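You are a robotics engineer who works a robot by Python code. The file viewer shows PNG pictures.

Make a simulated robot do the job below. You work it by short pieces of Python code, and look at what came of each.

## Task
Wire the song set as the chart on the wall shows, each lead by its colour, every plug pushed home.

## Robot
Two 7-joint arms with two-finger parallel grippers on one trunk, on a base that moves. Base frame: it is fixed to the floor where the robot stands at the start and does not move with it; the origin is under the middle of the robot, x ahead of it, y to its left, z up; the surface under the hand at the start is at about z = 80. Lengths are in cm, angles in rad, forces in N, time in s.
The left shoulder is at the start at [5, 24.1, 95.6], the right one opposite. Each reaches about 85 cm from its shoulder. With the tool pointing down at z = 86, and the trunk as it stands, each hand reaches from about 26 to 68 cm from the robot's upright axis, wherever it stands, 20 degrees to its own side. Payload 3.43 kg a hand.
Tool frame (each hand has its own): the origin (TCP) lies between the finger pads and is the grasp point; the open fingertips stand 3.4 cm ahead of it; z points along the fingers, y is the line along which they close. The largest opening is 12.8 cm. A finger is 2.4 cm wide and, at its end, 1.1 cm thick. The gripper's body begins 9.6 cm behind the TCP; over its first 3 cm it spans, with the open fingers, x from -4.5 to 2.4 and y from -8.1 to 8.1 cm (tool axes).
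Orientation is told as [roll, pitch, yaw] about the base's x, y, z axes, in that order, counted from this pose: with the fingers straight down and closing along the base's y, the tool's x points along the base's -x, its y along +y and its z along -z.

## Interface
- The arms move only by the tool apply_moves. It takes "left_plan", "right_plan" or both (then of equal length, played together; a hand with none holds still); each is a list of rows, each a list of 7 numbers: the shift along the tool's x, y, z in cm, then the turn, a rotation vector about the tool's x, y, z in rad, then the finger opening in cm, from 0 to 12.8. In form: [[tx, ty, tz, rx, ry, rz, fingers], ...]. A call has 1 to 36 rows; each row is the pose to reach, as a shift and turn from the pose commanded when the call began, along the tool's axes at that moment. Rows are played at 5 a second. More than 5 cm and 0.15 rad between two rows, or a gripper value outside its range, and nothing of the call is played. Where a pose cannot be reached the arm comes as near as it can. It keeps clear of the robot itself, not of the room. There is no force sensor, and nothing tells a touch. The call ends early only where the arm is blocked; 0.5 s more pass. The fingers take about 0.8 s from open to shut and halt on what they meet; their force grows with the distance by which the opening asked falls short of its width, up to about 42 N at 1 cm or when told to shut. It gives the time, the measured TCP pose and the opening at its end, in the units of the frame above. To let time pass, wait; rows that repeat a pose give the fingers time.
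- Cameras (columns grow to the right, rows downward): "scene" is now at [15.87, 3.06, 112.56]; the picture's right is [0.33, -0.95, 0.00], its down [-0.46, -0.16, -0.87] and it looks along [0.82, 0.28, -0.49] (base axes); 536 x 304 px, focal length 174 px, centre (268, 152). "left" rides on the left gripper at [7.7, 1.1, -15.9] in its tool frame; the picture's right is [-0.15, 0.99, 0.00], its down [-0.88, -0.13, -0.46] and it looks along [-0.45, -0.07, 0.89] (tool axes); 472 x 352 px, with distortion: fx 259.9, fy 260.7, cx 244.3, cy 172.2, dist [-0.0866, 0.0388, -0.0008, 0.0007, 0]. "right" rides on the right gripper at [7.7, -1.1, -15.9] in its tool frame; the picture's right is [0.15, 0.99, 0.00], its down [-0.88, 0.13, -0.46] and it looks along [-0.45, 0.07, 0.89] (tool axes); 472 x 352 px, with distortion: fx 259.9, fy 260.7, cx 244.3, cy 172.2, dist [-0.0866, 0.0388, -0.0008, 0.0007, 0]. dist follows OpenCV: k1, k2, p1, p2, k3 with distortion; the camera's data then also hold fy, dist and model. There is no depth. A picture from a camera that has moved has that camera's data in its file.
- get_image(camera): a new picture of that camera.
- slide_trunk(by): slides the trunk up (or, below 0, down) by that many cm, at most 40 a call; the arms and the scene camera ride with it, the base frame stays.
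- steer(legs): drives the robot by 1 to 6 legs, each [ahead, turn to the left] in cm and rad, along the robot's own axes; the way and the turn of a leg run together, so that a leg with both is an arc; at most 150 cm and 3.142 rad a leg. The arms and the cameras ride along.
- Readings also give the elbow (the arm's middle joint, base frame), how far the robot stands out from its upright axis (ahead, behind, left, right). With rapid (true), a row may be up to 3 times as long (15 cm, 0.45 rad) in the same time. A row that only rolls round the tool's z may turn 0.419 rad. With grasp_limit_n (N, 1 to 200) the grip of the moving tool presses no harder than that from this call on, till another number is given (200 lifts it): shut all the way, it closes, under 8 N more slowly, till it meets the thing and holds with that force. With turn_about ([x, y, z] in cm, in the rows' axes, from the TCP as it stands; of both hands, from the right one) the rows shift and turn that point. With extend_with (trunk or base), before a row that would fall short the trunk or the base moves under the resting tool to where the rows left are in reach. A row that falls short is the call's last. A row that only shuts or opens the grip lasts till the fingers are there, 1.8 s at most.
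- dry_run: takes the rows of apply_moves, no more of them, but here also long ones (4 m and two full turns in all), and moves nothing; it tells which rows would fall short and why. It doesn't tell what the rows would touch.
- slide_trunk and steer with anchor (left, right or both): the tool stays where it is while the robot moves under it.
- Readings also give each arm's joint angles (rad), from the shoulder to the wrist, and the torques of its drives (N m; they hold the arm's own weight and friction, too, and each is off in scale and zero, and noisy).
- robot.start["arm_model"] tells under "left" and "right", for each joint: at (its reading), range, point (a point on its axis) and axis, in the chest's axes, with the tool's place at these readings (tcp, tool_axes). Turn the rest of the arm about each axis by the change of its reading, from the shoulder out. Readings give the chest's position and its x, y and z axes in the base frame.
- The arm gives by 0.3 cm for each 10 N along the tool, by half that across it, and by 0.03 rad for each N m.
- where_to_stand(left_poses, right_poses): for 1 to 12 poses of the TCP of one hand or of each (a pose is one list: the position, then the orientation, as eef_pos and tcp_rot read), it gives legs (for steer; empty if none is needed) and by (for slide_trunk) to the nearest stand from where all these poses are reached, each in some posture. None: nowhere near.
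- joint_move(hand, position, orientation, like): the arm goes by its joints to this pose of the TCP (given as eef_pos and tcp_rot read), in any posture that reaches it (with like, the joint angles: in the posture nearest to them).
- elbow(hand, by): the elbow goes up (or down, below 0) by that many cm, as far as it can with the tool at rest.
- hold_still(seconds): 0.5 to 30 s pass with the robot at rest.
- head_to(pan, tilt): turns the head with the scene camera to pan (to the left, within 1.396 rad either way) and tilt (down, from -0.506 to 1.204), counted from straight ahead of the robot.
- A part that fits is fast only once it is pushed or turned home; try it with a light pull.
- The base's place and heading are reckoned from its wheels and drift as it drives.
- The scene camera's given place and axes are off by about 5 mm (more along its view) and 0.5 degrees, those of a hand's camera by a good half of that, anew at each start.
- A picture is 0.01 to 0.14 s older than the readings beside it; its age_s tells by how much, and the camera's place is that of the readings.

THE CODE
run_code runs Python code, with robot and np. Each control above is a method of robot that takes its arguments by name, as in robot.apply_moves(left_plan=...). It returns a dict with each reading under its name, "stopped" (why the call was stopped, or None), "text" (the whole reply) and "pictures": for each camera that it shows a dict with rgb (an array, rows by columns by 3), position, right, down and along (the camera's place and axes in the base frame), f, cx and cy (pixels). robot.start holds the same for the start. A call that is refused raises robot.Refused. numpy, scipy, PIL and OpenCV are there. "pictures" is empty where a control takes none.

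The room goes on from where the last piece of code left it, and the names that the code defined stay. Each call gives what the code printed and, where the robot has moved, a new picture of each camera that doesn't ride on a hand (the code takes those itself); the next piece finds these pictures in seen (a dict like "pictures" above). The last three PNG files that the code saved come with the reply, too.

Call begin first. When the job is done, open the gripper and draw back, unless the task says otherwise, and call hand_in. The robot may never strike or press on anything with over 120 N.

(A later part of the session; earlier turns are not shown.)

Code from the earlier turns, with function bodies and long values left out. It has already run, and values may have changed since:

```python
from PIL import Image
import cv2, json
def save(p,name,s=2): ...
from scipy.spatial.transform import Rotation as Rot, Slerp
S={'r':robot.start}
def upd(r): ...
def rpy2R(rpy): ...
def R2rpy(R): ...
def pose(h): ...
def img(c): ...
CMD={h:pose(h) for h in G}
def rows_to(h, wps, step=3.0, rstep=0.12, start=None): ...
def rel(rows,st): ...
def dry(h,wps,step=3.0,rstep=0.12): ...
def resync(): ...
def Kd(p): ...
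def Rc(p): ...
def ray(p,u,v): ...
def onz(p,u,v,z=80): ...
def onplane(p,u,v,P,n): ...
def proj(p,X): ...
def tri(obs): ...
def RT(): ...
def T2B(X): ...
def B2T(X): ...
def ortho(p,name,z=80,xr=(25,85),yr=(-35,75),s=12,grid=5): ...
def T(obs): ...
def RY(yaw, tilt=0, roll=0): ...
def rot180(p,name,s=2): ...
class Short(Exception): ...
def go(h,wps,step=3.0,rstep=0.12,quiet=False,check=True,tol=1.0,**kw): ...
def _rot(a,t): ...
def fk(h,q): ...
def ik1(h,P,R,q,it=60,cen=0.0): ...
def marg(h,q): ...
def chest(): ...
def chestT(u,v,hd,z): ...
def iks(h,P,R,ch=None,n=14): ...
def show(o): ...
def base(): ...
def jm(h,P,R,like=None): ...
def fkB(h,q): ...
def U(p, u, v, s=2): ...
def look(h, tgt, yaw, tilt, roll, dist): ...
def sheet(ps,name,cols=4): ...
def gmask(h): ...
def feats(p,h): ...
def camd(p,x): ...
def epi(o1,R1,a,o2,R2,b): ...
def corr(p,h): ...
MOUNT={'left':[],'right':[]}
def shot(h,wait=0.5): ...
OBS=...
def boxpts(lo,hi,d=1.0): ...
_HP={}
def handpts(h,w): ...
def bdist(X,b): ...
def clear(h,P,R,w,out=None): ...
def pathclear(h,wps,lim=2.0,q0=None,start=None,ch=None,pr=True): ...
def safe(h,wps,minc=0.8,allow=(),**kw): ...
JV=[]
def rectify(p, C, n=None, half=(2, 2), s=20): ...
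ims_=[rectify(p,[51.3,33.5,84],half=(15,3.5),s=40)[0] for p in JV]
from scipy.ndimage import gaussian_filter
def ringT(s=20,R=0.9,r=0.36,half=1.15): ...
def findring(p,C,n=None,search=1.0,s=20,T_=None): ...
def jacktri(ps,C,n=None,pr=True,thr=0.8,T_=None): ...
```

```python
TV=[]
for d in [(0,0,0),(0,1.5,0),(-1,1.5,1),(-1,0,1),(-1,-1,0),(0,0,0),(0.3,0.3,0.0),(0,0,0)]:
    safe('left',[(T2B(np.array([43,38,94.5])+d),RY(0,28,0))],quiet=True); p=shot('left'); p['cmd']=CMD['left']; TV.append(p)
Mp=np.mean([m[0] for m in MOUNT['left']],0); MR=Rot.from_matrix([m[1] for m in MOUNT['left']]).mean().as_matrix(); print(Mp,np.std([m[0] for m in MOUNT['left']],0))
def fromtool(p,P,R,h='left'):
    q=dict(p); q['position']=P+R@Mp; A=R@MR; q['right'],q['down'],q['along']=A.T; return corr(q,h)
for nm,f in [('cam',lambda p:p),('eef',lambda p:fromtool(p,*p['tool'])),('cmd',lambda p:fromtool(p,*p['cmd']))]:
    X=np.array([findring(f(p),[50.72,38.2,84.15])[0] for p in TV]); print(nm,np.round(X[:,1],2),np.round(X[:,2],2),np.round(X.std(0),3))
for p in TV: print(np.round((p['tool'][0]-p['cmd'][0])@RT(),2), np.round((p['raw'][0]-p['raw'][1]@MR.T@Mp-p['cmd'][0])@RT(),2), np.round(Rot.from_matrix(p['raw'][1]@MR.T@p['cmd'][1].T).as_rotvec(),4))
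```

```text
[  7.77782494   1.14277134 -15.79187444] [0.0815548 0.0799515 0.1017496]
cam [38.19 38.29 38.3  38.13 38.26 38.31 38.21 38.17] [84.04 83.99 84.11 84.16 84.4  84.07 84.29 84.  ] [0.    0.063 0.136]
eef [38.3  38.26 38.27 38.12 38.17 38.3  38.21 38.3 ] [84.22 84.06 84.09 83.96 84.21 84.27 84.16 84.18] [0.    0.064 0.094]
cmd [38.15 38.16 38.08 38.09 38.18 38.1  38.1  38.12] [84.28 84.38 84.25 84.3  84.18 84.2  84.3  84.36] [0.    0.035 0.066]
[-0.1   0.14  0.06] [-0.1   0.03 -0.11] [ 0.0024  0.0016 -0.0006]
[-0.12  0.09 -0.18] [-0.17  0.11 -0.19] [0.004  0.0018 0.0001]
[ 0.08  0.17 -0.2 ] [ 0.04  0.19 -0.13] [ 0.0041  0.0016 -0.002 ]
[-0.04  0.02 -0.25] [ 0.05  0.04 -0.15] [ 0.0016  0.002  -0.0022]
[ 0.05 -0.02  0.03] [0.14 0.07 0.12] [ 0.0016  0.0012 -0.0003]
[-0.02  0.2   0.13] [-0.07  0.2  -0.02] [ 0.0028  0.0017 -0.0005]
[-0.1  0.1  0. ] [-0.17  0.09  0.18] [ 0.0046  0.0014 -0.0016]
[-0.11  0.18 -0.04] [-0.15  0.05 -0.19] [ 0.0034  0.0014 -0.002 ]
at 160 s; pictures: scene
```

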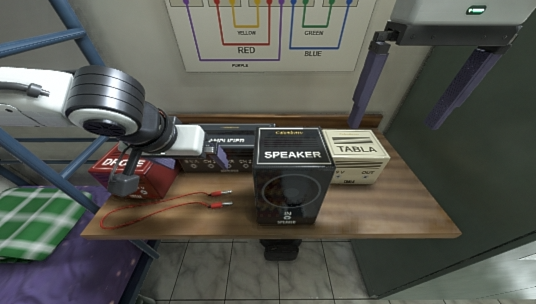

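```python
def cscore(rgb,col):
    f=rgb.astype(np.float32)+4; s=f.sum(-1); r,g,b=[f[...,i]/s for i in range(3)]
    if col=='red': return (r-g-0.20)/0.10
    if col=='green': return (g-r-0.06)/0.08
    if col=='blue': return (b-r-0.08)/0.12
    if col=='purple': return (b-g-0.04)/0.08
    if col=='yellow': return (np.minimum(r,g*1.15)-b-0.25)/0.06
def topview(p,C,half=5,s=30):
    n=int(half*s); jj,ii=np.meshgrid(np.arange(-n,n+1),np.arange(-n,n+1))
    X=np.stack([C[0]-ii/s,C[1]-jj/s,np.full(ii.shape,float(C[2]))],-1)
    uv=proj(p,T2B(X.reshape(-1,3))).reshape(2*n+1,2*n+1,2).astype(np.float32)
    return cv2.remap(p['rgb'],uv[...,0],uv[...,1],cv2.INTER_CUBIC),X
def findplug(p,C,yaw,col,half=5,s=30):
    im,X=topview(p,C,half,s); m=(cscore(cv2.GaussianBlur(im,(0,0),1.5),col)>0).astype(np.uint8)
    m=cv2.morphologyEx(m,cv2.MORPH_CLOSE,cv2.getStructuringElement(cv2.MORPH_ELLIPSE,(9,9)))
    m=cv2.morphologyEx(m,cv2.MORPH_OPEN,cv2.getStructuringElement(cv2.MORPH_ELLIPSE,(21,21)))
    n,lab,st,cen=cv2.connectedComponentsWithStats(m); 
    if n<2: return None,None,im
    k=1+np.argmin([np.linalg.norm(cen[i]-half*s) for i in range(1,n)])
    Q=X[lab==k][:,:2]; c=Q.mean(0); w,V=np.linalg.eigh(np.cov(Q.T)); d=V[:,1]
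    if d@[np.cos(np.radians(yaw)),np.sin(np.radians(yaw))]<0: d=-d
    # refine the direction from the middle part's centre line
    for _ in range(3):
        a=(Q-c)@d; nn=np.array([-d[1],d[0]]); b=(Q-c)@nn; kk=np.abs(a)<1.0
        sl=np.polyfit(a[kk],b[kk],1)[0]; d=d+sl*nn; d/=np.linalg.norm(d)
    y=np.degrees(np.arctan2(d[1],d[0])); a=(Q-c)@d; L=a.max()-a.min(); Wd=(np.abs(a)<0.5).sum()/s/s
    cs,_=cv2.findContours((lab==k).astype(np.uint8),cv2.RETR_EXTERNAL,cv2.CHAIN_APPROX_NONE); im=im.copy(); cv2.drawContours(im,cs,-1,(255,255,255),1)
    px=lambda q:(int(round((C[1]-q[1])*s+half*s)),int(round((C[0]-q[0])*s+half*s)))
    for t in (-2.5,-1.5,0,1.5,2.5,3.5,4.5): cv2.circle(im,px(c+t*d),2,(0,255,255),-1)
    print(col,'centre',np.round(c,2),'yaw %.1f L %.2f W %.2f'%(y,L,Wd))
    return np.r_[c,C[2]],y,im
safe('left',[(T2B([42,38,99]),RY(-40,20)),(T2B([41.5,37,92]),RY(-80,20))]); p1=shot('left')
safe('left',[(T2B([41.5,34,98]),RY(-80,0))]); p2=shot('left')
out=[]
for p in [p1,p2,JV[0],JV[2]]:
    c,y,im=findplug(p,[43.3,35.4,80.7],-80,'red'); out.append(im)
    if c is not None: p['redB']=proj(p,T2B(c))[0]
Image.fromarray(np.hstack(out)).save('l0.png'); rot180(p1,'l1.png',2)
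X,e=tri([(p,*p['redB']) for p in [p1,p2,JV[0],JV[2]]]); print(B2T(X),e)
```

```text
near {'finger-amp': 1.3}
left at T [41.45 37.14 91.95] w 12.81 err [-0.05  0.14 -0.05] 0.004 q [ 1.91  0.97 -1.86  1.95  1.91 -1.19 -0.49] elb [ 21.  68. 116.] t 163.0
  near {'finger-amp': 1.5}
left at T [41.42 34.18 97.83] w 12.81 err [-0.08  0.18 -0.17] 0.004 q [ 2.06  0.62 -1.85  1.79  1.96 -1.51 -0.29] elb [ 26.  60. 122.] t 164.9
red centre [42.57 36.05] yaw -160.5 L 1.24 W 0.94
red centre [42.76 35.47] yaw -77.1 L 2.90 W 1.26
red centre [42.85 35.24] yaw -77.0 L 3.13 W 1.64
red centre [42.69 35.51] yaw -77.4 L 3.01 W 1.53
[42.80063411 35.4676362  80.36784506] [0.38, 0.07, 0.34, 0.06]
at 165 s; pictures: scene, l0.png, l1.png
```

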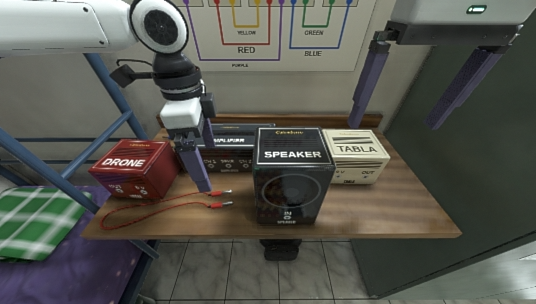

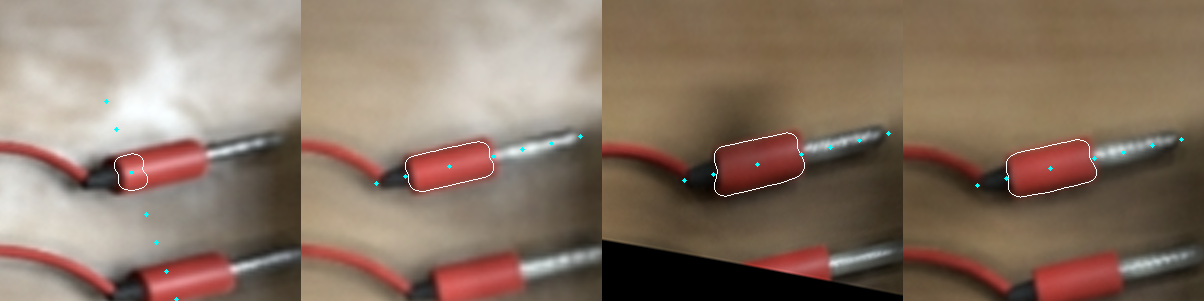

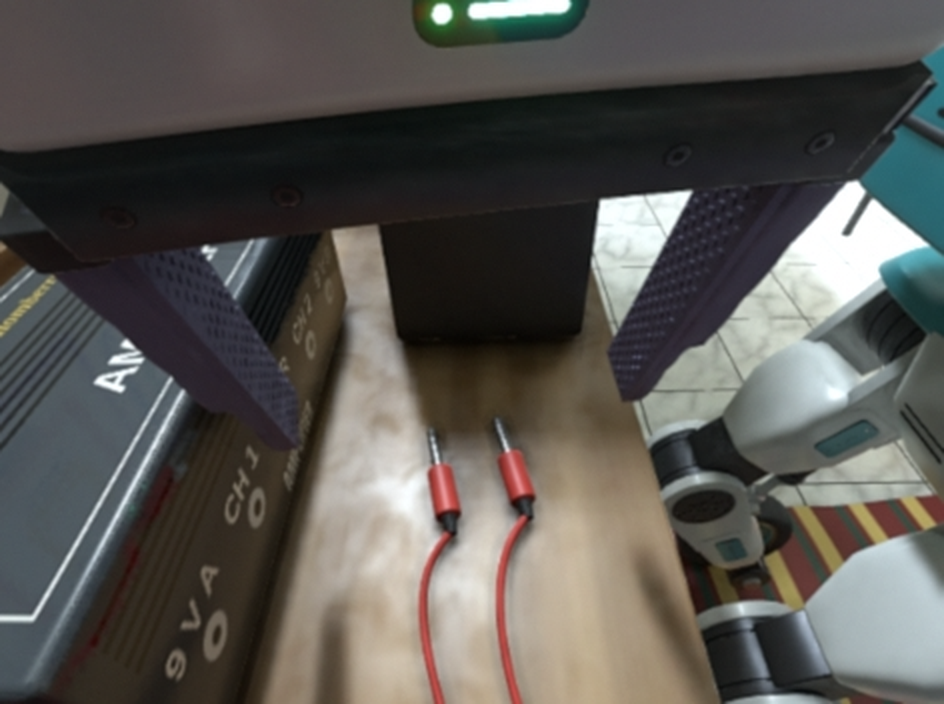

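```python
def cscore(rgb,col):
    f=rgb.astype(np.float32)+6; s=f.sum(-1); r,g,b=[f[...,i]/s for i in range(3)]
    return {'red':r-2*g+0.6*b,'green':2*g-1.3*r-0.7*b,'blue':b-r,'purple':b-g,'yellow':g-b}[col]
def findplug(p,C,yaw,col,half=5,s=30,pr=True):
    im,X=topview(p,C,half,s); sc=cscore(cv2.GaussianBlur(im,(0,0),1.5),col)
    el=lambda n:cv2.getStructuringElement(cv2.MORPH_ELLIPSE,(n,n))
    near=np.hypot(X[...,0]-C[0],X[...,1]-C[1])<1.8
    hi=np.percentile(cv2.morphologyEx(sc,cv2.MORPH_OPEN,el(15))[near],92); lo=np.median(sc[im.sum(-1)>30])
    m=(sc>lo+0.5*(hi-lo)).astype(np.uint8)
    m=cv2.morphologyEx(cv2.morphologyEx(m,cv2.MORPH_CLOSE,el(9)),cv2.MORPH_OPEN,el(21))
    n,lab,st,cen=cv2.connectedComponentsWithStats(m); 
    if n<2: return None,None,im
    k=1+np.argmin([np.linalg.norm(cen[i]-half*s) for i in range(1,n)])
    Q=X[lab==k][:,:2]; c=Q.mean(0); w,V=np.linalg.eigh(np.cov(Q.T)); d=V[:,1]
    if d@[np.cos(np.radians(yaw)),np.sin(np.radians(yaw))]<0: d=-d
    for _ in range(3):
        a=(Q-c)@d; nn=np.array([-d[1],d[0]]); b=(Q-c)@nn; kk=np.abs(a)<1.0
        sl=np.polyfit(a[kk],b[kk],1)[0]; d=d+sl*nn; d/=np.linalg.norm(d)
    y=np.degrees(np.arctan2(d[1],d[0])); a=(Q-c)@d; L=a.max()-a.min(); Wd=(np.abs(a)<0.5).sum()/s/s
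    cs,_=cv2.findContours((lab==k).astype(np.uint8),cv2.RETR_EXTERNAL,cv2.CHAIN_APPROX_NONE); im=im.copy(); cv2.drawContours(im,cs,-1,(255,255,255),1)
    px=lambda q:(int(round((C[1]-q[1])*s+half*s)),int(round((C[0]-q[0])*s+half*s)))
    for t in (-2.5,-1.5,0,1.5,2.5,3.5,4.5): cv2.circle(im,px(c+t*d),2,(0,255,255),-1)
    if pr: print(col,'centre',np.round(c,2),'yaw %.1f L %.2f W %.2f'%(y,L,Wd))
    return np.r_[c,C[2]],y,im
out=[];obs=[]
for p in [p1,p2,JV[0],JV[1],JV[2],TV[2]]:
    c,y,im=findplug(p,[42.8,35.4,80.7],-80,'red'); out.append(im)
    if c is not None: obs.append((p,*proj(p,T2B(c))[0]))
Image.fromarray(np.hstack(out)).save('l0.png')
X,e=tri(obs); print(B2T(X),e)
for v in [43.6,38.2,32.8,27.4,22]: jacktri(JV+[p1,p2]+TV[:5],[50.75,v,84.15])
def gpose(c,yaw,tilt,back=0.4,zt=80.0,gap=0.08):
    # TCP pose for a grasp of a plug whose body centre is c
    R=RY(yaw,tilt); t=np.radians(tilt); d=np.array([np.cos(np.radians(yaw)),np.sin(np.radians(yaw)),0])
    ztip=zt+gap+1.2*abs(np.sin(t)); dz=(c[2]-ztip)/np.cos(t)
    return T2B(np.array(c)-back*d)-R[:,2]*(3.4-dz),R
P,R=gpose([42.77,35.47,80.7],-77.1,20)
pathclear('left',[(P+[0,0,8],R,3.0),(P,R,3.0)],lim=3)
```

```text
red centre [42.77 35.09] yaw -77.7 L 3.20 W 1.38
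red centre [42.76 35.44] yaw -77.2 L 3.04 W 1.35
red centre [42.86 35.21] yaw -76.7 L 3.10 W 1.61
red centre [42.92 35.12] yaw -76.5 L 3.14 W 1.47
red centre [42.7 35.5] yaw -77.5 L 3.03 W 1.52
red centre [42.83 35.35] yaw -77.2 L 3.07 W 1.55
[42.66994353 35.39182127 81.02950861] [0.1, 0.14, 0.13, 0.08, 0.16, 0.05]
[50.76 43.7  84.05] [0.11, 0.13, 0.01, 0.13, 0.1, 0.11, 0.03, 0.12, 0.2] [0.99, 0.43, 0.98, 0.98, 0.93, 0.98, 0.99, 0.98, 0.98, 0.98]
[50.8  38.25 84.06] [0.12, 0.06, 0.13, 0.02, 0.12, 0.09, 0.12, 0.05, 0.13, 0.2] [0.98, 0.98, 0.98, 0.97, 0.92, 0.98, 0.98, 0.98, 0.98, 0.98]
[50.72 32.83 84.18] [0.11, 0.09, 0.1, 0.07, 0.13, 0.07, 0.12, 0.2] [0.98, 0.98, 0.98, 0.47, 0.73, 0.98, 0.98, 0.98, 0.98, 0.98]
[50.89 27.38 84.07] [0.12, 0.06, 0.11, 0.03, 0.08, 0.14, 0.07, 0.1, 0.21] [0.98, 0.98, 0.98, 0.92, 0.82, 0.75, 0.83, 0.8, 0.82, 0.95]
[50.78 22.08 84.21] [0.11, 0.08, 0.07, 0.06, 0.14, 0.07, 0.13, 0.22] [0.96, 0.95, 0.97, 0.79, 0.74, 0.95, 0.96, 0.97, 0.97, 0.96]
near {'finger-table': 0.1, 'body-amp': 2.4, 'cam-drone': 1.9} joint margin 0.56 q [ 1.74  0.94 -1.94  1.93  1.74 -1.   -0.44]
at 165 s; pictures: l0.png
```

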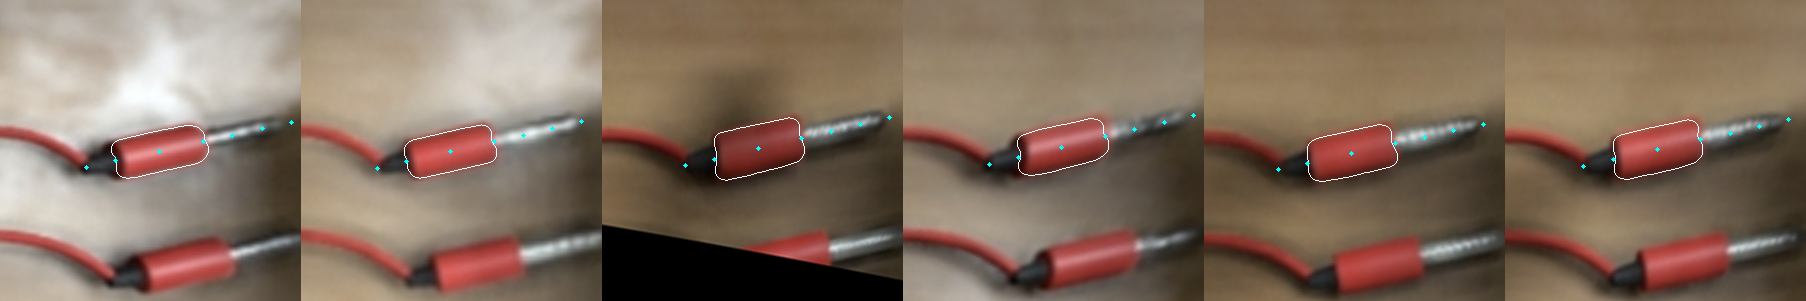

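```python
cB=np.array([42.72,35.38,80.9]); yB=-77.2
P,R=gpose(cB,yB,20,zt=80.2)
safe('left',[(P+[0,0,8],R,3.0),(P+[0,0,2.5],R,3.0)]); pg=shot('left'); c,y,im=findplug(pg,cB,yB,'red')
def zoom(p,name=None,c=None,half=60,s=6,marks=()):
    # upright zoom around pixel c (raw coords)
    if c is None: c=(236,140)
    n=int(half*s); jj,ii=np.meshgrid(np.arange(2*n),np.arange(2*n))
    im=cv2.remap(p['rgb'],(c[0]-(jj-n)/s).astype(np.float32),(c[1]-(ii-n)/s).astype(np.float32),cv2.INTER_CUBIC)
    for m in marks:
        q=(int(round(n-(m[0]-c[0])*s)),int(round(n-(m[1]-c[1])*s))); cv2.drawMarker(im,q,m[2] if len(m)>2 else (0,255,255),cv2.MARKER_CROSS,9,1)
    if name: Image.fromarray(im).save(name)
    return im
zoom(pg,'l0.png',half=80,s=5)
```

```text
left at T [42.38 36.8  86.29] w 3.02 err [-0.01 -0.03 -0.1 ] 0.006 q [ 1.78  0.95 -1.91  1.94  1.77 -1.05 -0.44] elb [ 22.  68. 114.] t 166.9
red centre [42.78 35.19] yaw -78.9 L 3.27 W 1.36
at 167 s; pictures: scene, l0.png
```

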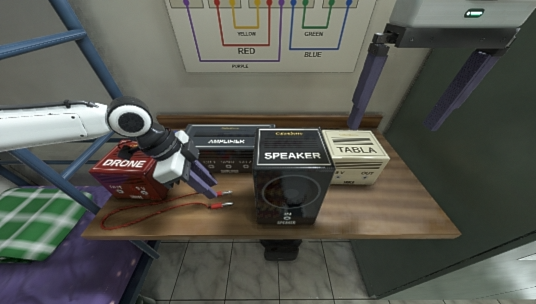

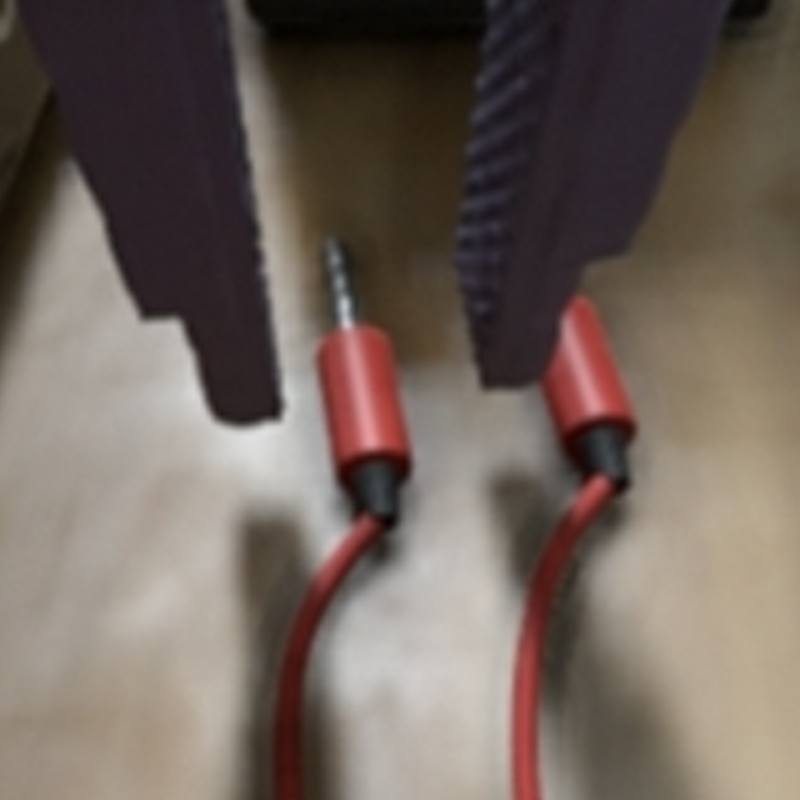

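```python
P,R=gpose([42.76,35.3,80.9],-77.5,20,zt=80.2,gap=0.0)
log=[]
for dz in [0.6,0.4,0.25,0.1,0.0,-0.1,-0.2,-0.3,-0.45]:
    go('left',[(P+[0,0,dz],R,3.0)],quiet=True,step=1.0); p=shot('left'); c,y,im=findplug(p,cB,yB,'red',pr=False)
    uv=proj(p,T2B(c))[0]; r=S['r']
    print(dz,'meas-cmd z %.2f'%(p['tool'][0][2]-P[2]-dz),'cam-based %.2f'%((p['raw'][0]-p['raw'][1]@MR.T@Mp)[2]-P[2]-dz),'uv',np.round(uv,2),'plug',np.round(c,2),'tq',r['left_joint torques'])
    log.append(p)
go('left',[(P+[0,0,0.6],R,3.0)],quiet=True)
zoom(log[-1],'l0.png',half=80,s=5)
```

```text
0.6 meas-cmd z -0.15 cam-based -0.06 uv [244.53 156.08] plug [42.9  35.09 80.9 ] tq [11.85, -0.83, 6.26, -0.69, 0.15, 0.33, 0.0]
0.4 meas-cmd z 0.02 cam-based -0.04 uv [244.65 157.39] plug [42.93 35.17 80.9 ] tq [11.97, -1.25, 6.17, -0.55, 0.15, 0.35, 0.03]
0.25 meas-cmd z -0.05 cam-based 0.08 uv [244.84 158.71] plug [42.95 35.07 80.9 ] tq [12.01, -1.06, 6.26, -0.47, 0.15, 0.36, 0.02]
0.1 meas-cmd z -0.06 cam-based 0.02 uv [244.95 159.84] plug [42.82 35.07 80.9 ] tq [12.01, -1.13, 6.22, -0.51, 0.15, 0.35, 0.0]
0.0 meas-cmd z -0.02 cam-based -0.08 uv [244.94 161.75] plug [42.89 35.25 80.9 ] tq [11.86, -0.87, 6.25, -0.54, 0.15, 0.33, 0.02]
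-0.1 meas-cmd z 0.03 cam-based -0.07 uv [245.15 161.63] plug [42.91 35.22 80.9 ] tq [11.9, -0.76, 6.22, -0.58, 0.15, 0.35, 0.03]
-0.2 meas-cmd z 0.09 cam-based -0.01 uv [245.2  162.08] plug [42.92 35.2  80.9 ] tq [11.07, -1.26, 5.56, -0.66, 0.08, 0.21, -0.01]
-0.3 meas-cmd z 0.19 cam-based 0.09 uv [245.2  162.13] plug [42.92 35.2  80.9 ] tq [10.89, -1.12, 5.25, -0.4, 0.04, 0.18, 0.02]
-0.45 meas-cmd z 0.34 cam-based 0.19 uv [245.16 162.1 ] plug [42.96 35.18 80.9 ] tq [9.36, -1.56, 4.38, -0.71, -0.1, 0.13, -0.04]
at 177 s; pictures: scene, l0.png
```

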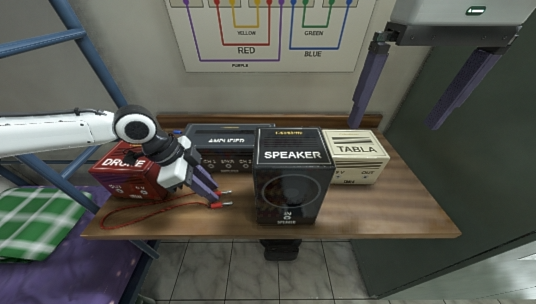

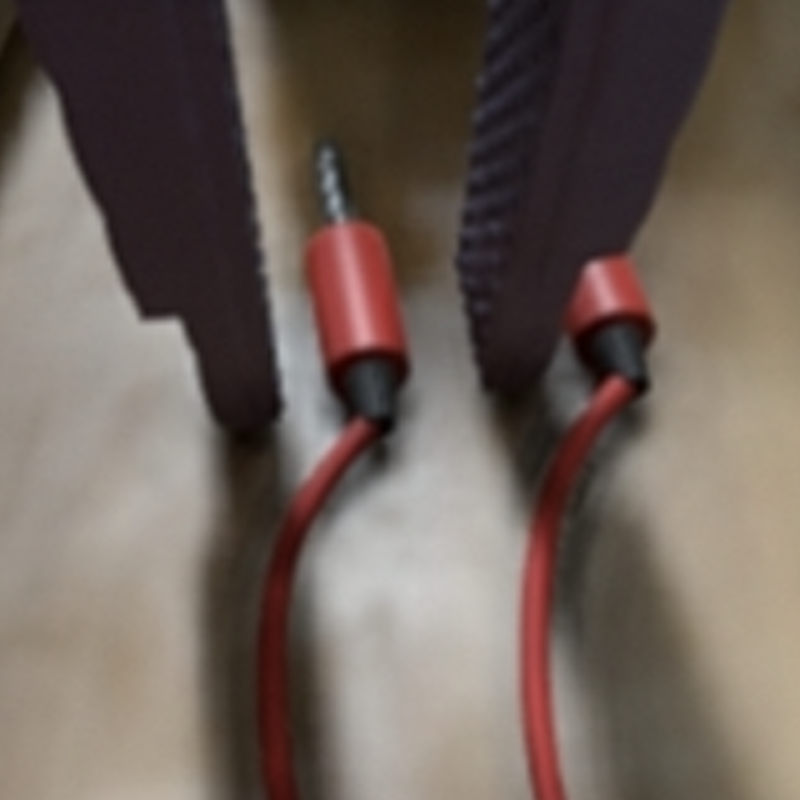

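```python
ZT=80.1
cB=np.array([42.85,35.38,80.78]); P,R=gpose(cB,-77.8,20,zt=ZT,gap=0.04)
go('left',[(P,R,3.0)],step=1.0); pre=shot('left')
go('left',[(P,R,1.9),(P,R,1.9)],quiet=True); go('left',[(P,R,0.0),(P,R,0.0),(P,R,0.0)],grasp_limit_n=40); pg0=shot('left')
GR=(P,R)
go('left',[(P+[0,0,4],R,0.0)],step=1.0); pg1=shot('left')
Image.fromarray(np.hstack([zoom(p,c=(243,160),half=50,s=5) for p in (pre,pg0,pg1)])).save('l0.png')
```

```text
left at T [42.54 36.78 83.71] w 3.02 err [ 0.   -0.04 -0.04] 0.005 q [ 1.74  0.94 -1.94  1.92  1.74 -1.   -0.46] elb [ 23.  67. 114.] t 177.7
left at T [42.51 36.74 83.69] w 1.25 err [-0.02 -0.09 -0.06] 0.005 q [ 1.74  0.93 -1.94  1.92  1.74 -1.   -0.46] elb [ 23.  67. 114.] t 180.1
left at T [42.47 36.8  87.68] w 1.25 err [-0.06 -0.02 -0.07] 0.004 q [ 1.81  0.95 -1.89  1.93  1.8  -1.09 -0.45] elb [ 22.  68. 114.] t 181.9
at 182 s; pictures: scene, l0.png
```

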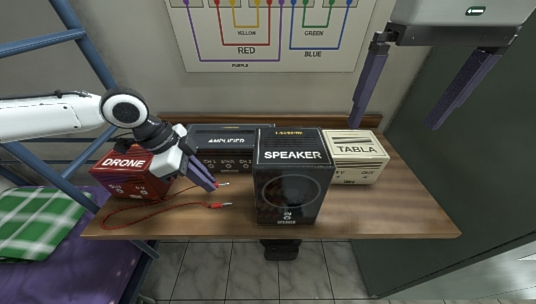

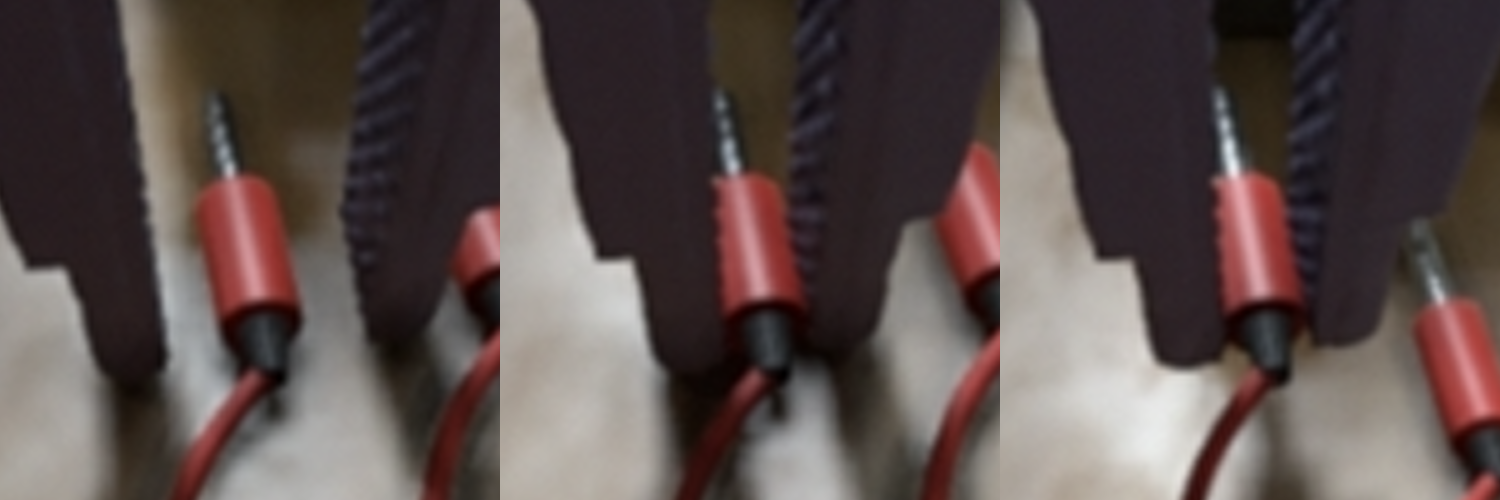

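```python
MP={'left':Mp,'right':None}; MRR={'left':MR,'right':None}
def toolcam(p):
    # the picture with its camera given in the tool frame
    h=p['h']; q=dict(p); q['position']=MP[h]; q['right'],q['down'],q['along']=MRR[h].T; return corr(q,h)
def ring3(c,d,r,n=40):
    a=np.cross(d,[0.3,0.9,0.2]);a/=np.linalg.norm(a);b=np.cross(d,a);t=np.linspace(0,2*np.pi,n)
    return c+r*(np.cos(t)[:,None]*a+np.sin(t)[:,None]*b)
PL={'jack':dict(rb=0.675,rp=0.3,lp=2.8),'dc':dict(rb=0.6,rp=0.27,lp=0.9)}
def plugcurves(c,d,kind):
    k=PL[kind]; L=[ring3(c-1.5*d,d,k['rb']),ring3(c+1.5*d,d,k['rb']),ring3(c+(1.5+k['lp']-k['rp']*0.6)*d,d,k['rp']),np.array([c-2.5*d,c+(1.5+k['lp'])*d])]
    return L
def overlay(p,curves,c=None,half=45,s=10,gain=1.0):
    if c is None: c=proj(p,np.mean(curves[-1],0))[0]
    im=zoom(p,c=c,half=half,s=s); n=int(half*s); im=np.clip(255*(im/255.)**(1/gain),0,255).astype(np.uint8); im2=im.copy()
    for L in curves:
        uv=proj(p,L); q=np.c_[n-(uv[:,0]-c[0])*s,n-(uv[:,1]-c[1])*s]
        cv2.polylines(im2,[(q*16).astype(np.int32)],False,(0,255,255),1,cv2.LINE_AA,4)
    return cv2.addWeighted(im,0.4,im2,0.6,0)
P,R=GR
cT=R.T@(T2B(cB)-P); dT=R.T@RT()@np.array([np.cos(np.radians(-77.8)),np.sin(np.radians(-77.8)),0]); print(cT,dT)
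tips=[np.array([[x,y,3.4] for x,y in[(-1.2,k*0.625),(1.2,k*0.625),(1.2,k*1.725),(-1.2,k*1.725),(-1.2,k*0.625)]]) for k in(1,-1)]
Image.fromarray(np.hstack([overlay(toolcam(p),tips+plugcurves(cT,dT,'jack'),gain=1.6,half=42) for p in (pre,pg1)])).save('l0.png')
```

```text
[-3.75877048e-01  8.22711618e-17  3.29249856e+00] [-9.39692621e-01 -1.63160479e-16  3.42020143e-01]
at 182 s; pictures: l0.png
```

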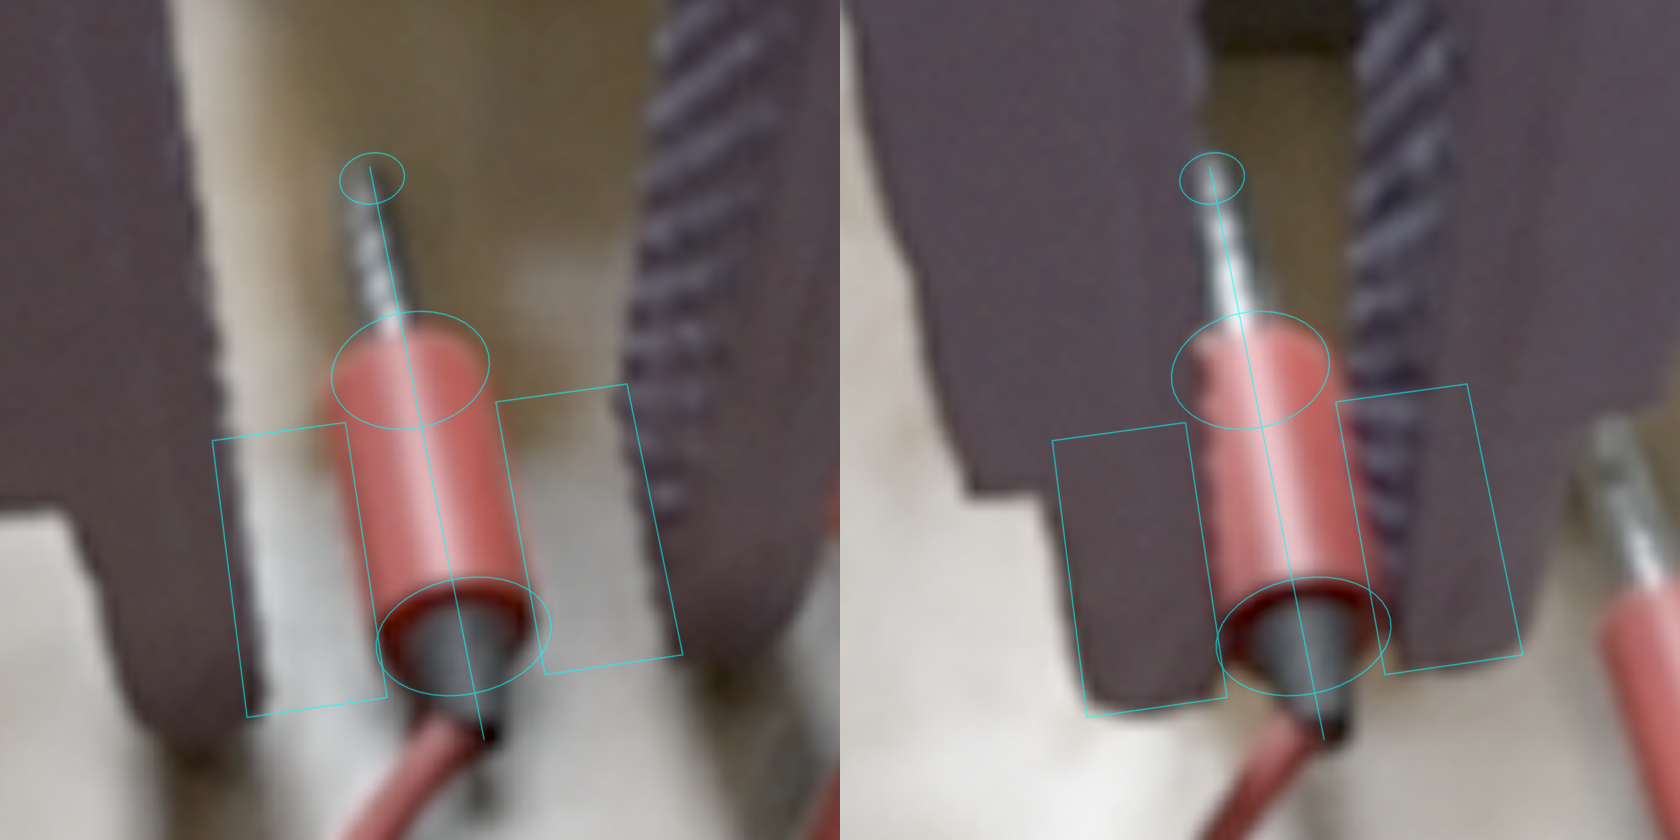

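```python
HELD={'left':dict(c=cT+(-0.04)*dT,d=dT,kind='jack',tilt=20)}
def tipT(h): H=HELD[h]; return H['c']+H['d']*(1.5+PL[H['kind']]['lp'])
def ppose(h,tip,yaw=0,roll=0,pitch=0):
    R=RY(yaw,HELD[h]['tilt']+pitch,roll); return T2B(tip)-R@tipT(h),R
AMPJ={n:np.array([50.78,43.68-5.4*i,84.11]) for i,n in enumerate(['9VA','CH1','SPKR','CH2','9VB'])}
J=AMPJ['CH1']
safe('left',[ppose('left',J+[-3.5,-1,1.5]),ppose('left',J+[-2,0,0]),ppose('left',J+[-0.6,0,0])],step=2)
p=shot('left'); rot180(p,'l0.png',2)
def withtool(p,P,R):
    h=p['h']; q=dict(p); q['position']=P+R@MP[h]; q['right'],q['down'],q['along']=(R@MRR[h]).T; return corr(q,h)
pc_=withtool(p,*CMD['left'])
for n,X in AMPJ.items():
    f,s=findring(pc_,X); print(n,None if f is None else np.round(f-X,3),round(s,2))
Image.fromarray(overlay(toolcam(p),plugcurves(HELD['left']['c'],dT,'jack'),gain=1.6,half=42)).save('l1.png')
```

```text
left at T [44.46 38.36 87.1 ] w 1.25 err [0.01 0.08 0.02] 0.003 q [ 1.91  0.81 -2.    2.1   1.33 -1.2   1.33] elb [ 24.  65. 117.] t 185.8
9VA [ 0.    -0.04  -0.108] 0.99
CH1 [ 0.    -0.11  -0.059] 0.65
SPKR [ 0.    -0.082 -0.035] 0.66
CH2 [ 0.    -0.006  0.007] 0.98
9VB [0.    0.076 0.041] 0.95
at 186 s; pictures: scene, l0.png, l1.png
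```

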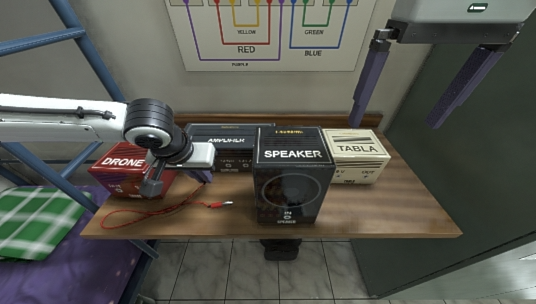

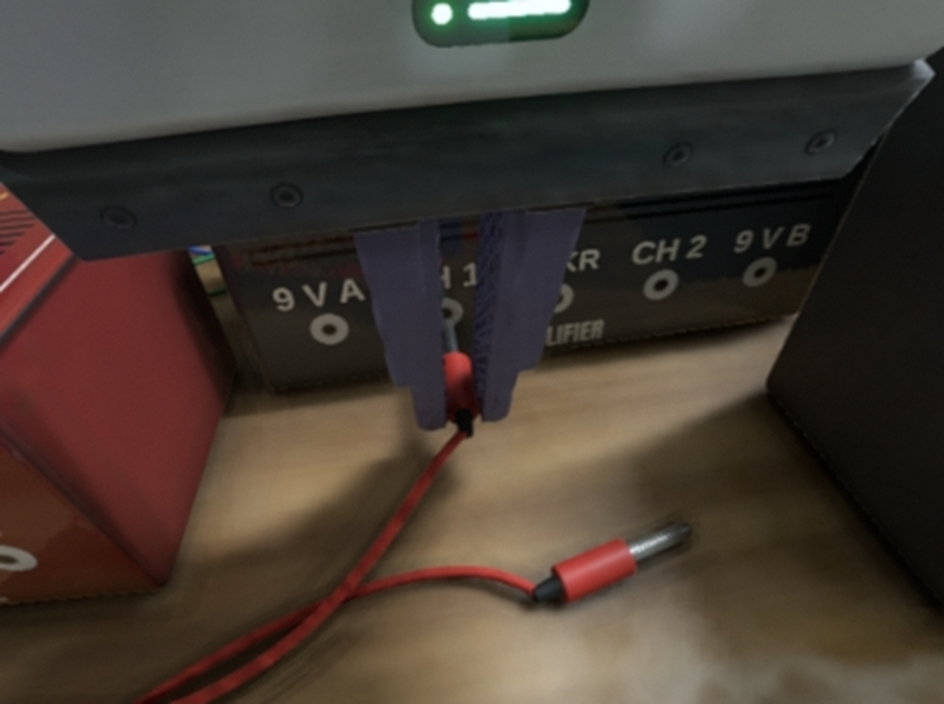

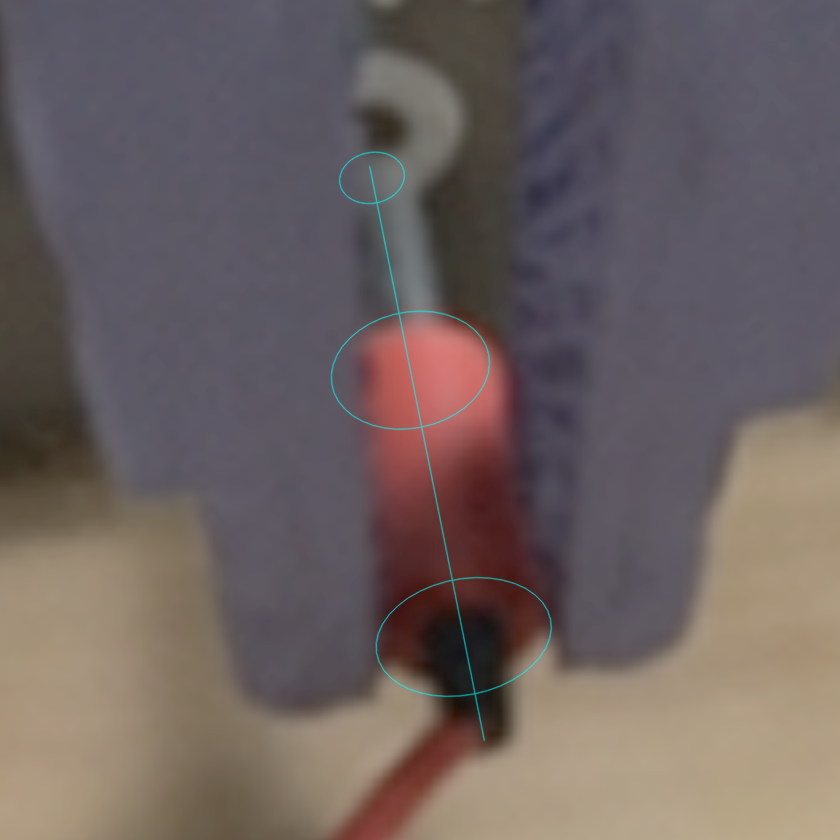

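```python
def tq(h): return np.array(S['r'][h+'_joint torques'])
SIG=np.array([0.2,0.2,0.12,0.12,0.03,0.03,0.03])
def force(h,t0,pt=None):
    # force on the hand (table frame) at tool point pt from the change of the drives' torques
    q=np.array(S['r'][h+'_joint angles']); P,R,pts,axs=fk(h,q); X=P+R@(tipT(h) if pt is None else np.array(pt))
    Jt=np.cross(axs,(X-pts)/100); W=1/SIG
    F=np.linalg.lstsq(Jt*W[:,None],-(tq(h)-t0)*W,rcond=None)[0]
    return (chest()[1]@F)@RT()
def tqavg(h,n=2):
    a=[]
    for i in range(n): upd(robot.hold_still(seconds=0.5)); a.append(tq(h))
    return np.mean(a,0)
J=AMPJ['CH1']+[0,-0.07,-0.07]
go('left',[ppose('left',J+[-0.4,0,0])],quiet=True); t0=tqavg('left'); ims_=[]
for d in [-0.2,0.0,0.15,0.3,0.45,0.6]:
    go('left',[ppose('left',J+[d,0,0])],quiet=True); p=shot('left'); F=force('left',t0)
    print(d,'F',np.round(F,1),'dev',np.round((p['tool'][0]-CMD['left'][0])@RT(),2))
    ims_.append(overlay(toolcam(p),plugcurves(HELD['left']['c'],dT,'jack')[2:],gain=1.8,half=30,s=8,c=proj(toolcam(p),tipT('left'))[0]+[0,-10]))
    if F[0]<-5: break
while len(ims_)<6: ims_.append(ims_[0]*0)
Image.fromarray(np.vstack([np.hstack(ims_[:3]),np.hstack(ims_[3:])])).save('l0.png')
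```

```text
-0.2 F [-0.2  0.1  0.3] dev [-0.22 -0.08  0.01]
0.0 F [-0.1  0.   0.1] dev [-0.    0.04 -0.03]
0.15 F [-0.2  0.1  0.3] dev [-0.2   0.04 -0.16]
0.3 F [-0.2  0.1  0.1] dev [-0.25  0.09 -0.09]
0.45 F [ 0.1  0.1 -0.1] dev [-0.11  0.04  0.07]
0.6 F [0.1 0.2 0. ] dev [-0.16  0.11 -0.03]
at 194 s; pictures: scene, l0.png
```

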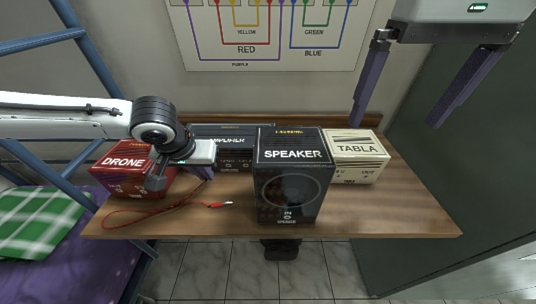

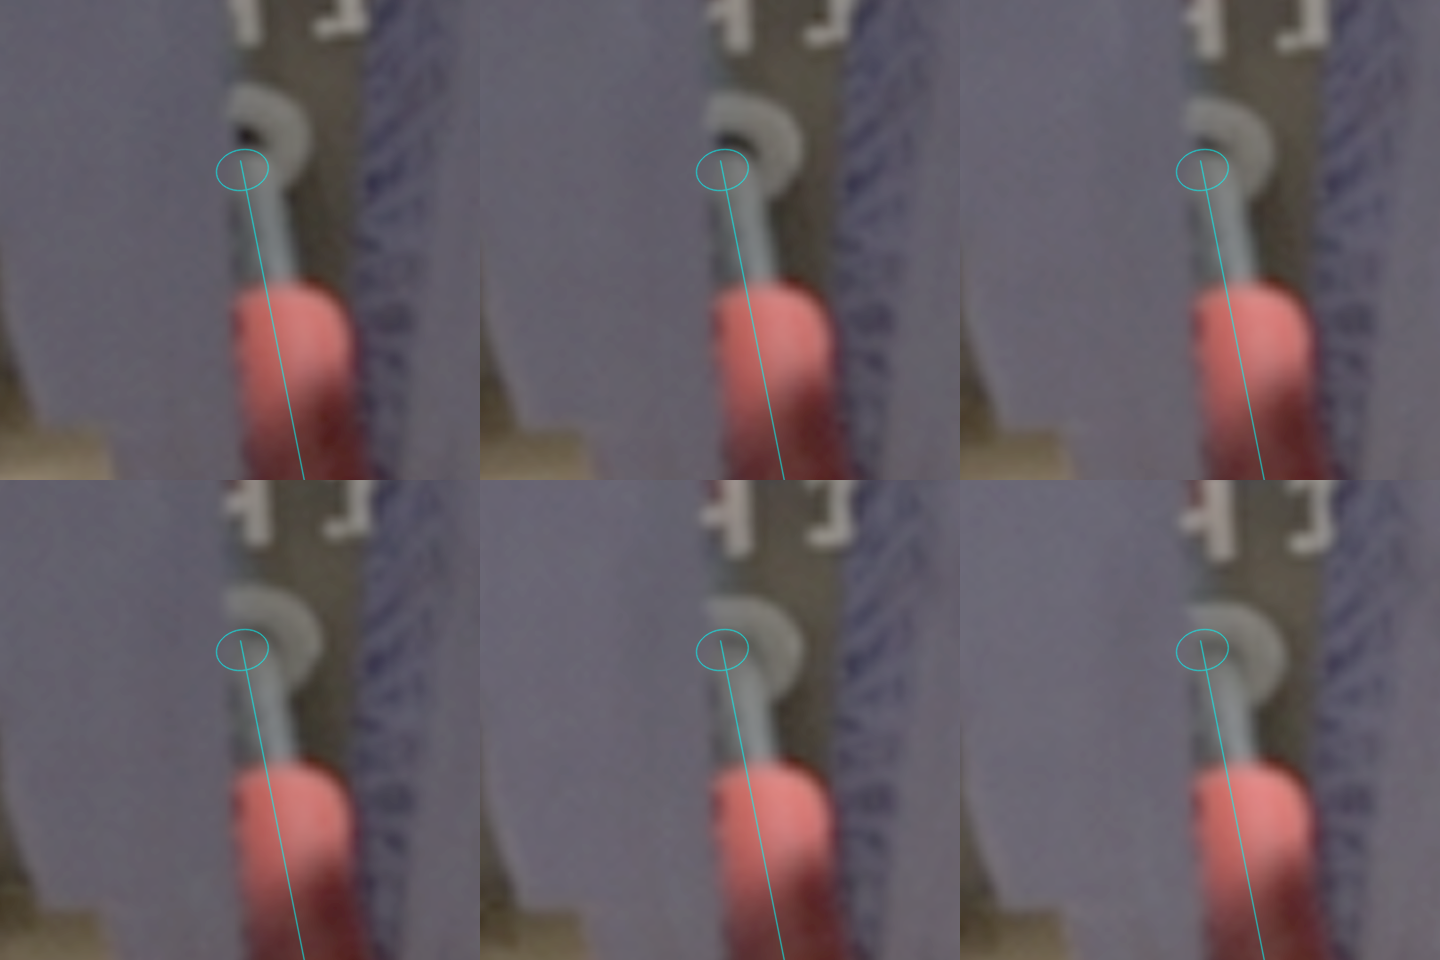

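```python
def advance(h,J,ds,t0,fmax,yaw=0,roll=0,pitch=0,rings=None):
    ims_=[]; a=np.array([np.cos(np.radians(yaw)),np.sin(np.radians(yaw)),0])
    for d in ds:
        go(h,[ppose(h,J+d*a,yaw,roll,pitch)],quiet=True); p=shot(h); F=force(h,t0)
        s=''
        if rings:
            pc=withtool(p,*CMD[h])
            for X in rings:
                f,sc=findring(pc,X,yaw); s+=' ring %s'%(np.round((f-X)[1:],2) if sc>0.8 else '-')
        print('%.2f'%d,'F',np.round(F,1),'dev',np.round((p['tool'][0]-CMD[h][0])@RT(),2),'w',S['r'][h+'_gripper_width'],s)
        tc=toolcam(p); H=HELD[h]
        ims_.append(overlay(tc,plugcurves(H['c'],H['d'],H['kind'])[:2],gain=1.8,half=40,s=5,c=proj(tc,H['c']+2*H['d'])[0]))
        if np.linalg.norm(F)>fmax: break
    ims_=ims_[-8:]
    while len(ims_)%4: ims_.append(ims_[0]*0)
    Image.fromarray(np.vstack([np.hstack(ims_[i:i+4]) for i in range(0,len(ims_),4)])).save('l0.png'); return p,d
p,d=advance('left',J,[0.9,1.2,1.5,1.8,2.1,2.3,2.5,2.65,2.8],t0,9,rings=[AMPJ['9VA'],AMPJ['CH2']])
```

```text
0.90 F [-0.1  0.2  0.1] dev [-0.24  0.08 -0.06] w 1.25  ring [-0.07  0.01] ring [0.02 0.13]
1.20 F [-1.4  0.3 -0.2] dev [-0.2   0.08  0.06] w 1.25  ring [-0.1   0.02] ring [0.03 0.15]
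1.50 F [-4.4  0.2  0.1] dev [-0.34 -0.06 -0.12] w 1.25  ring [-0.12  0.11] ring [0.11 0.25]
1.80 F [-2.8  0.3 -0.3] dev [-0.2  -0.02  0.03] w 1.25  ring [-0.1   0.04] ring [0.06 0.18]
2.10 F [-4.4  0.6  0. ] dev [-0.42  0.05  0.03] w 1.25  ring [-0.13  0.17] ring [0.15 0.3 ]
2.30 F [-7.   0.8  0.8] dev [-0.43 -0.06  0.06] w 1.25  ring [-0.16  0.27] ring [0.23 0.39]
2.50 F [-9.7  1.2  1.3] dev [-0.51  0.11  0.1 ] w 1.25  ring [-0.19  0.37] ring [0.32 0.5 ]
at 201 s; pictures: scene, l0.png
```

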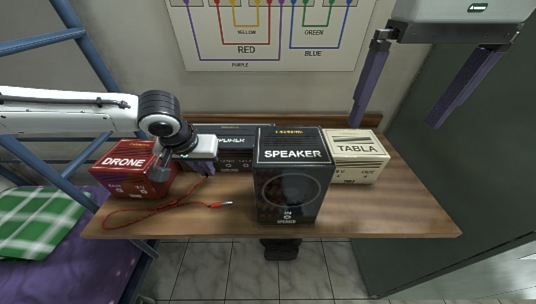

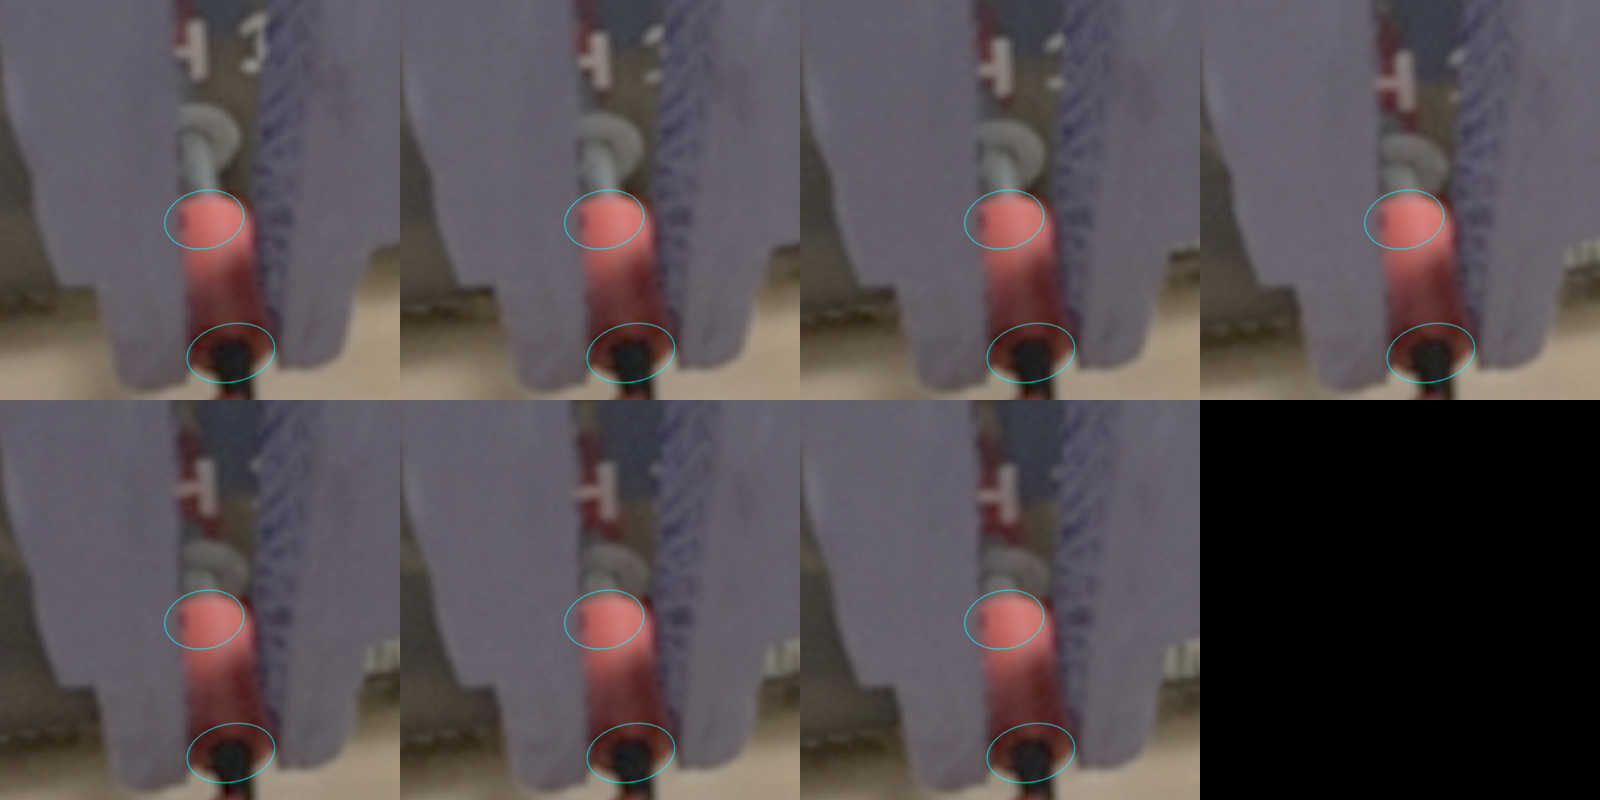

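```python
p,d=advance('left',J,[2.7,2.9,3.1,3.3,3.5,3.7],t0,20,rings=[AMPJ['9VA'],AMPJ['CH2']])
```

```text
2.70 F [-11.4   1.3   1.6] dev [-0.75  0.03  0.13] w 1.25  ring [-0.22  0.49] ring [0.43 0.63]
2.90 F [-8.6  1.2  1.9] dev [-0.56  0.17  0.1 ] w 1.25  ring [-0.18  0.33] ring [0.29 0.47]
3.10 F [-8.6  0.9  0.6] dev [-0.5   0.2   0.15] w 1.25  ring [-0.18  0.35] ring [0.31 0.47]
3.30 F [-9.  1.  1.] dev [-0.5   0.02  0.04] w 1.25  ring [-0.19  0.39] ring [0.34 0.51]
3.50 F [-8.9  1.   0.8] dev [-0.51  0.01  0.02] w 1.25  ring [-0.2   0.42] ring [0.37 0.55]
3.70 F [-13.    1.4   3.2] dev [-0.71  0.06  0.03] w 1.25  ring [-0.23  0.55] ring [0.46 0.67]
at 207 s; pictures: scene, l0.png
```

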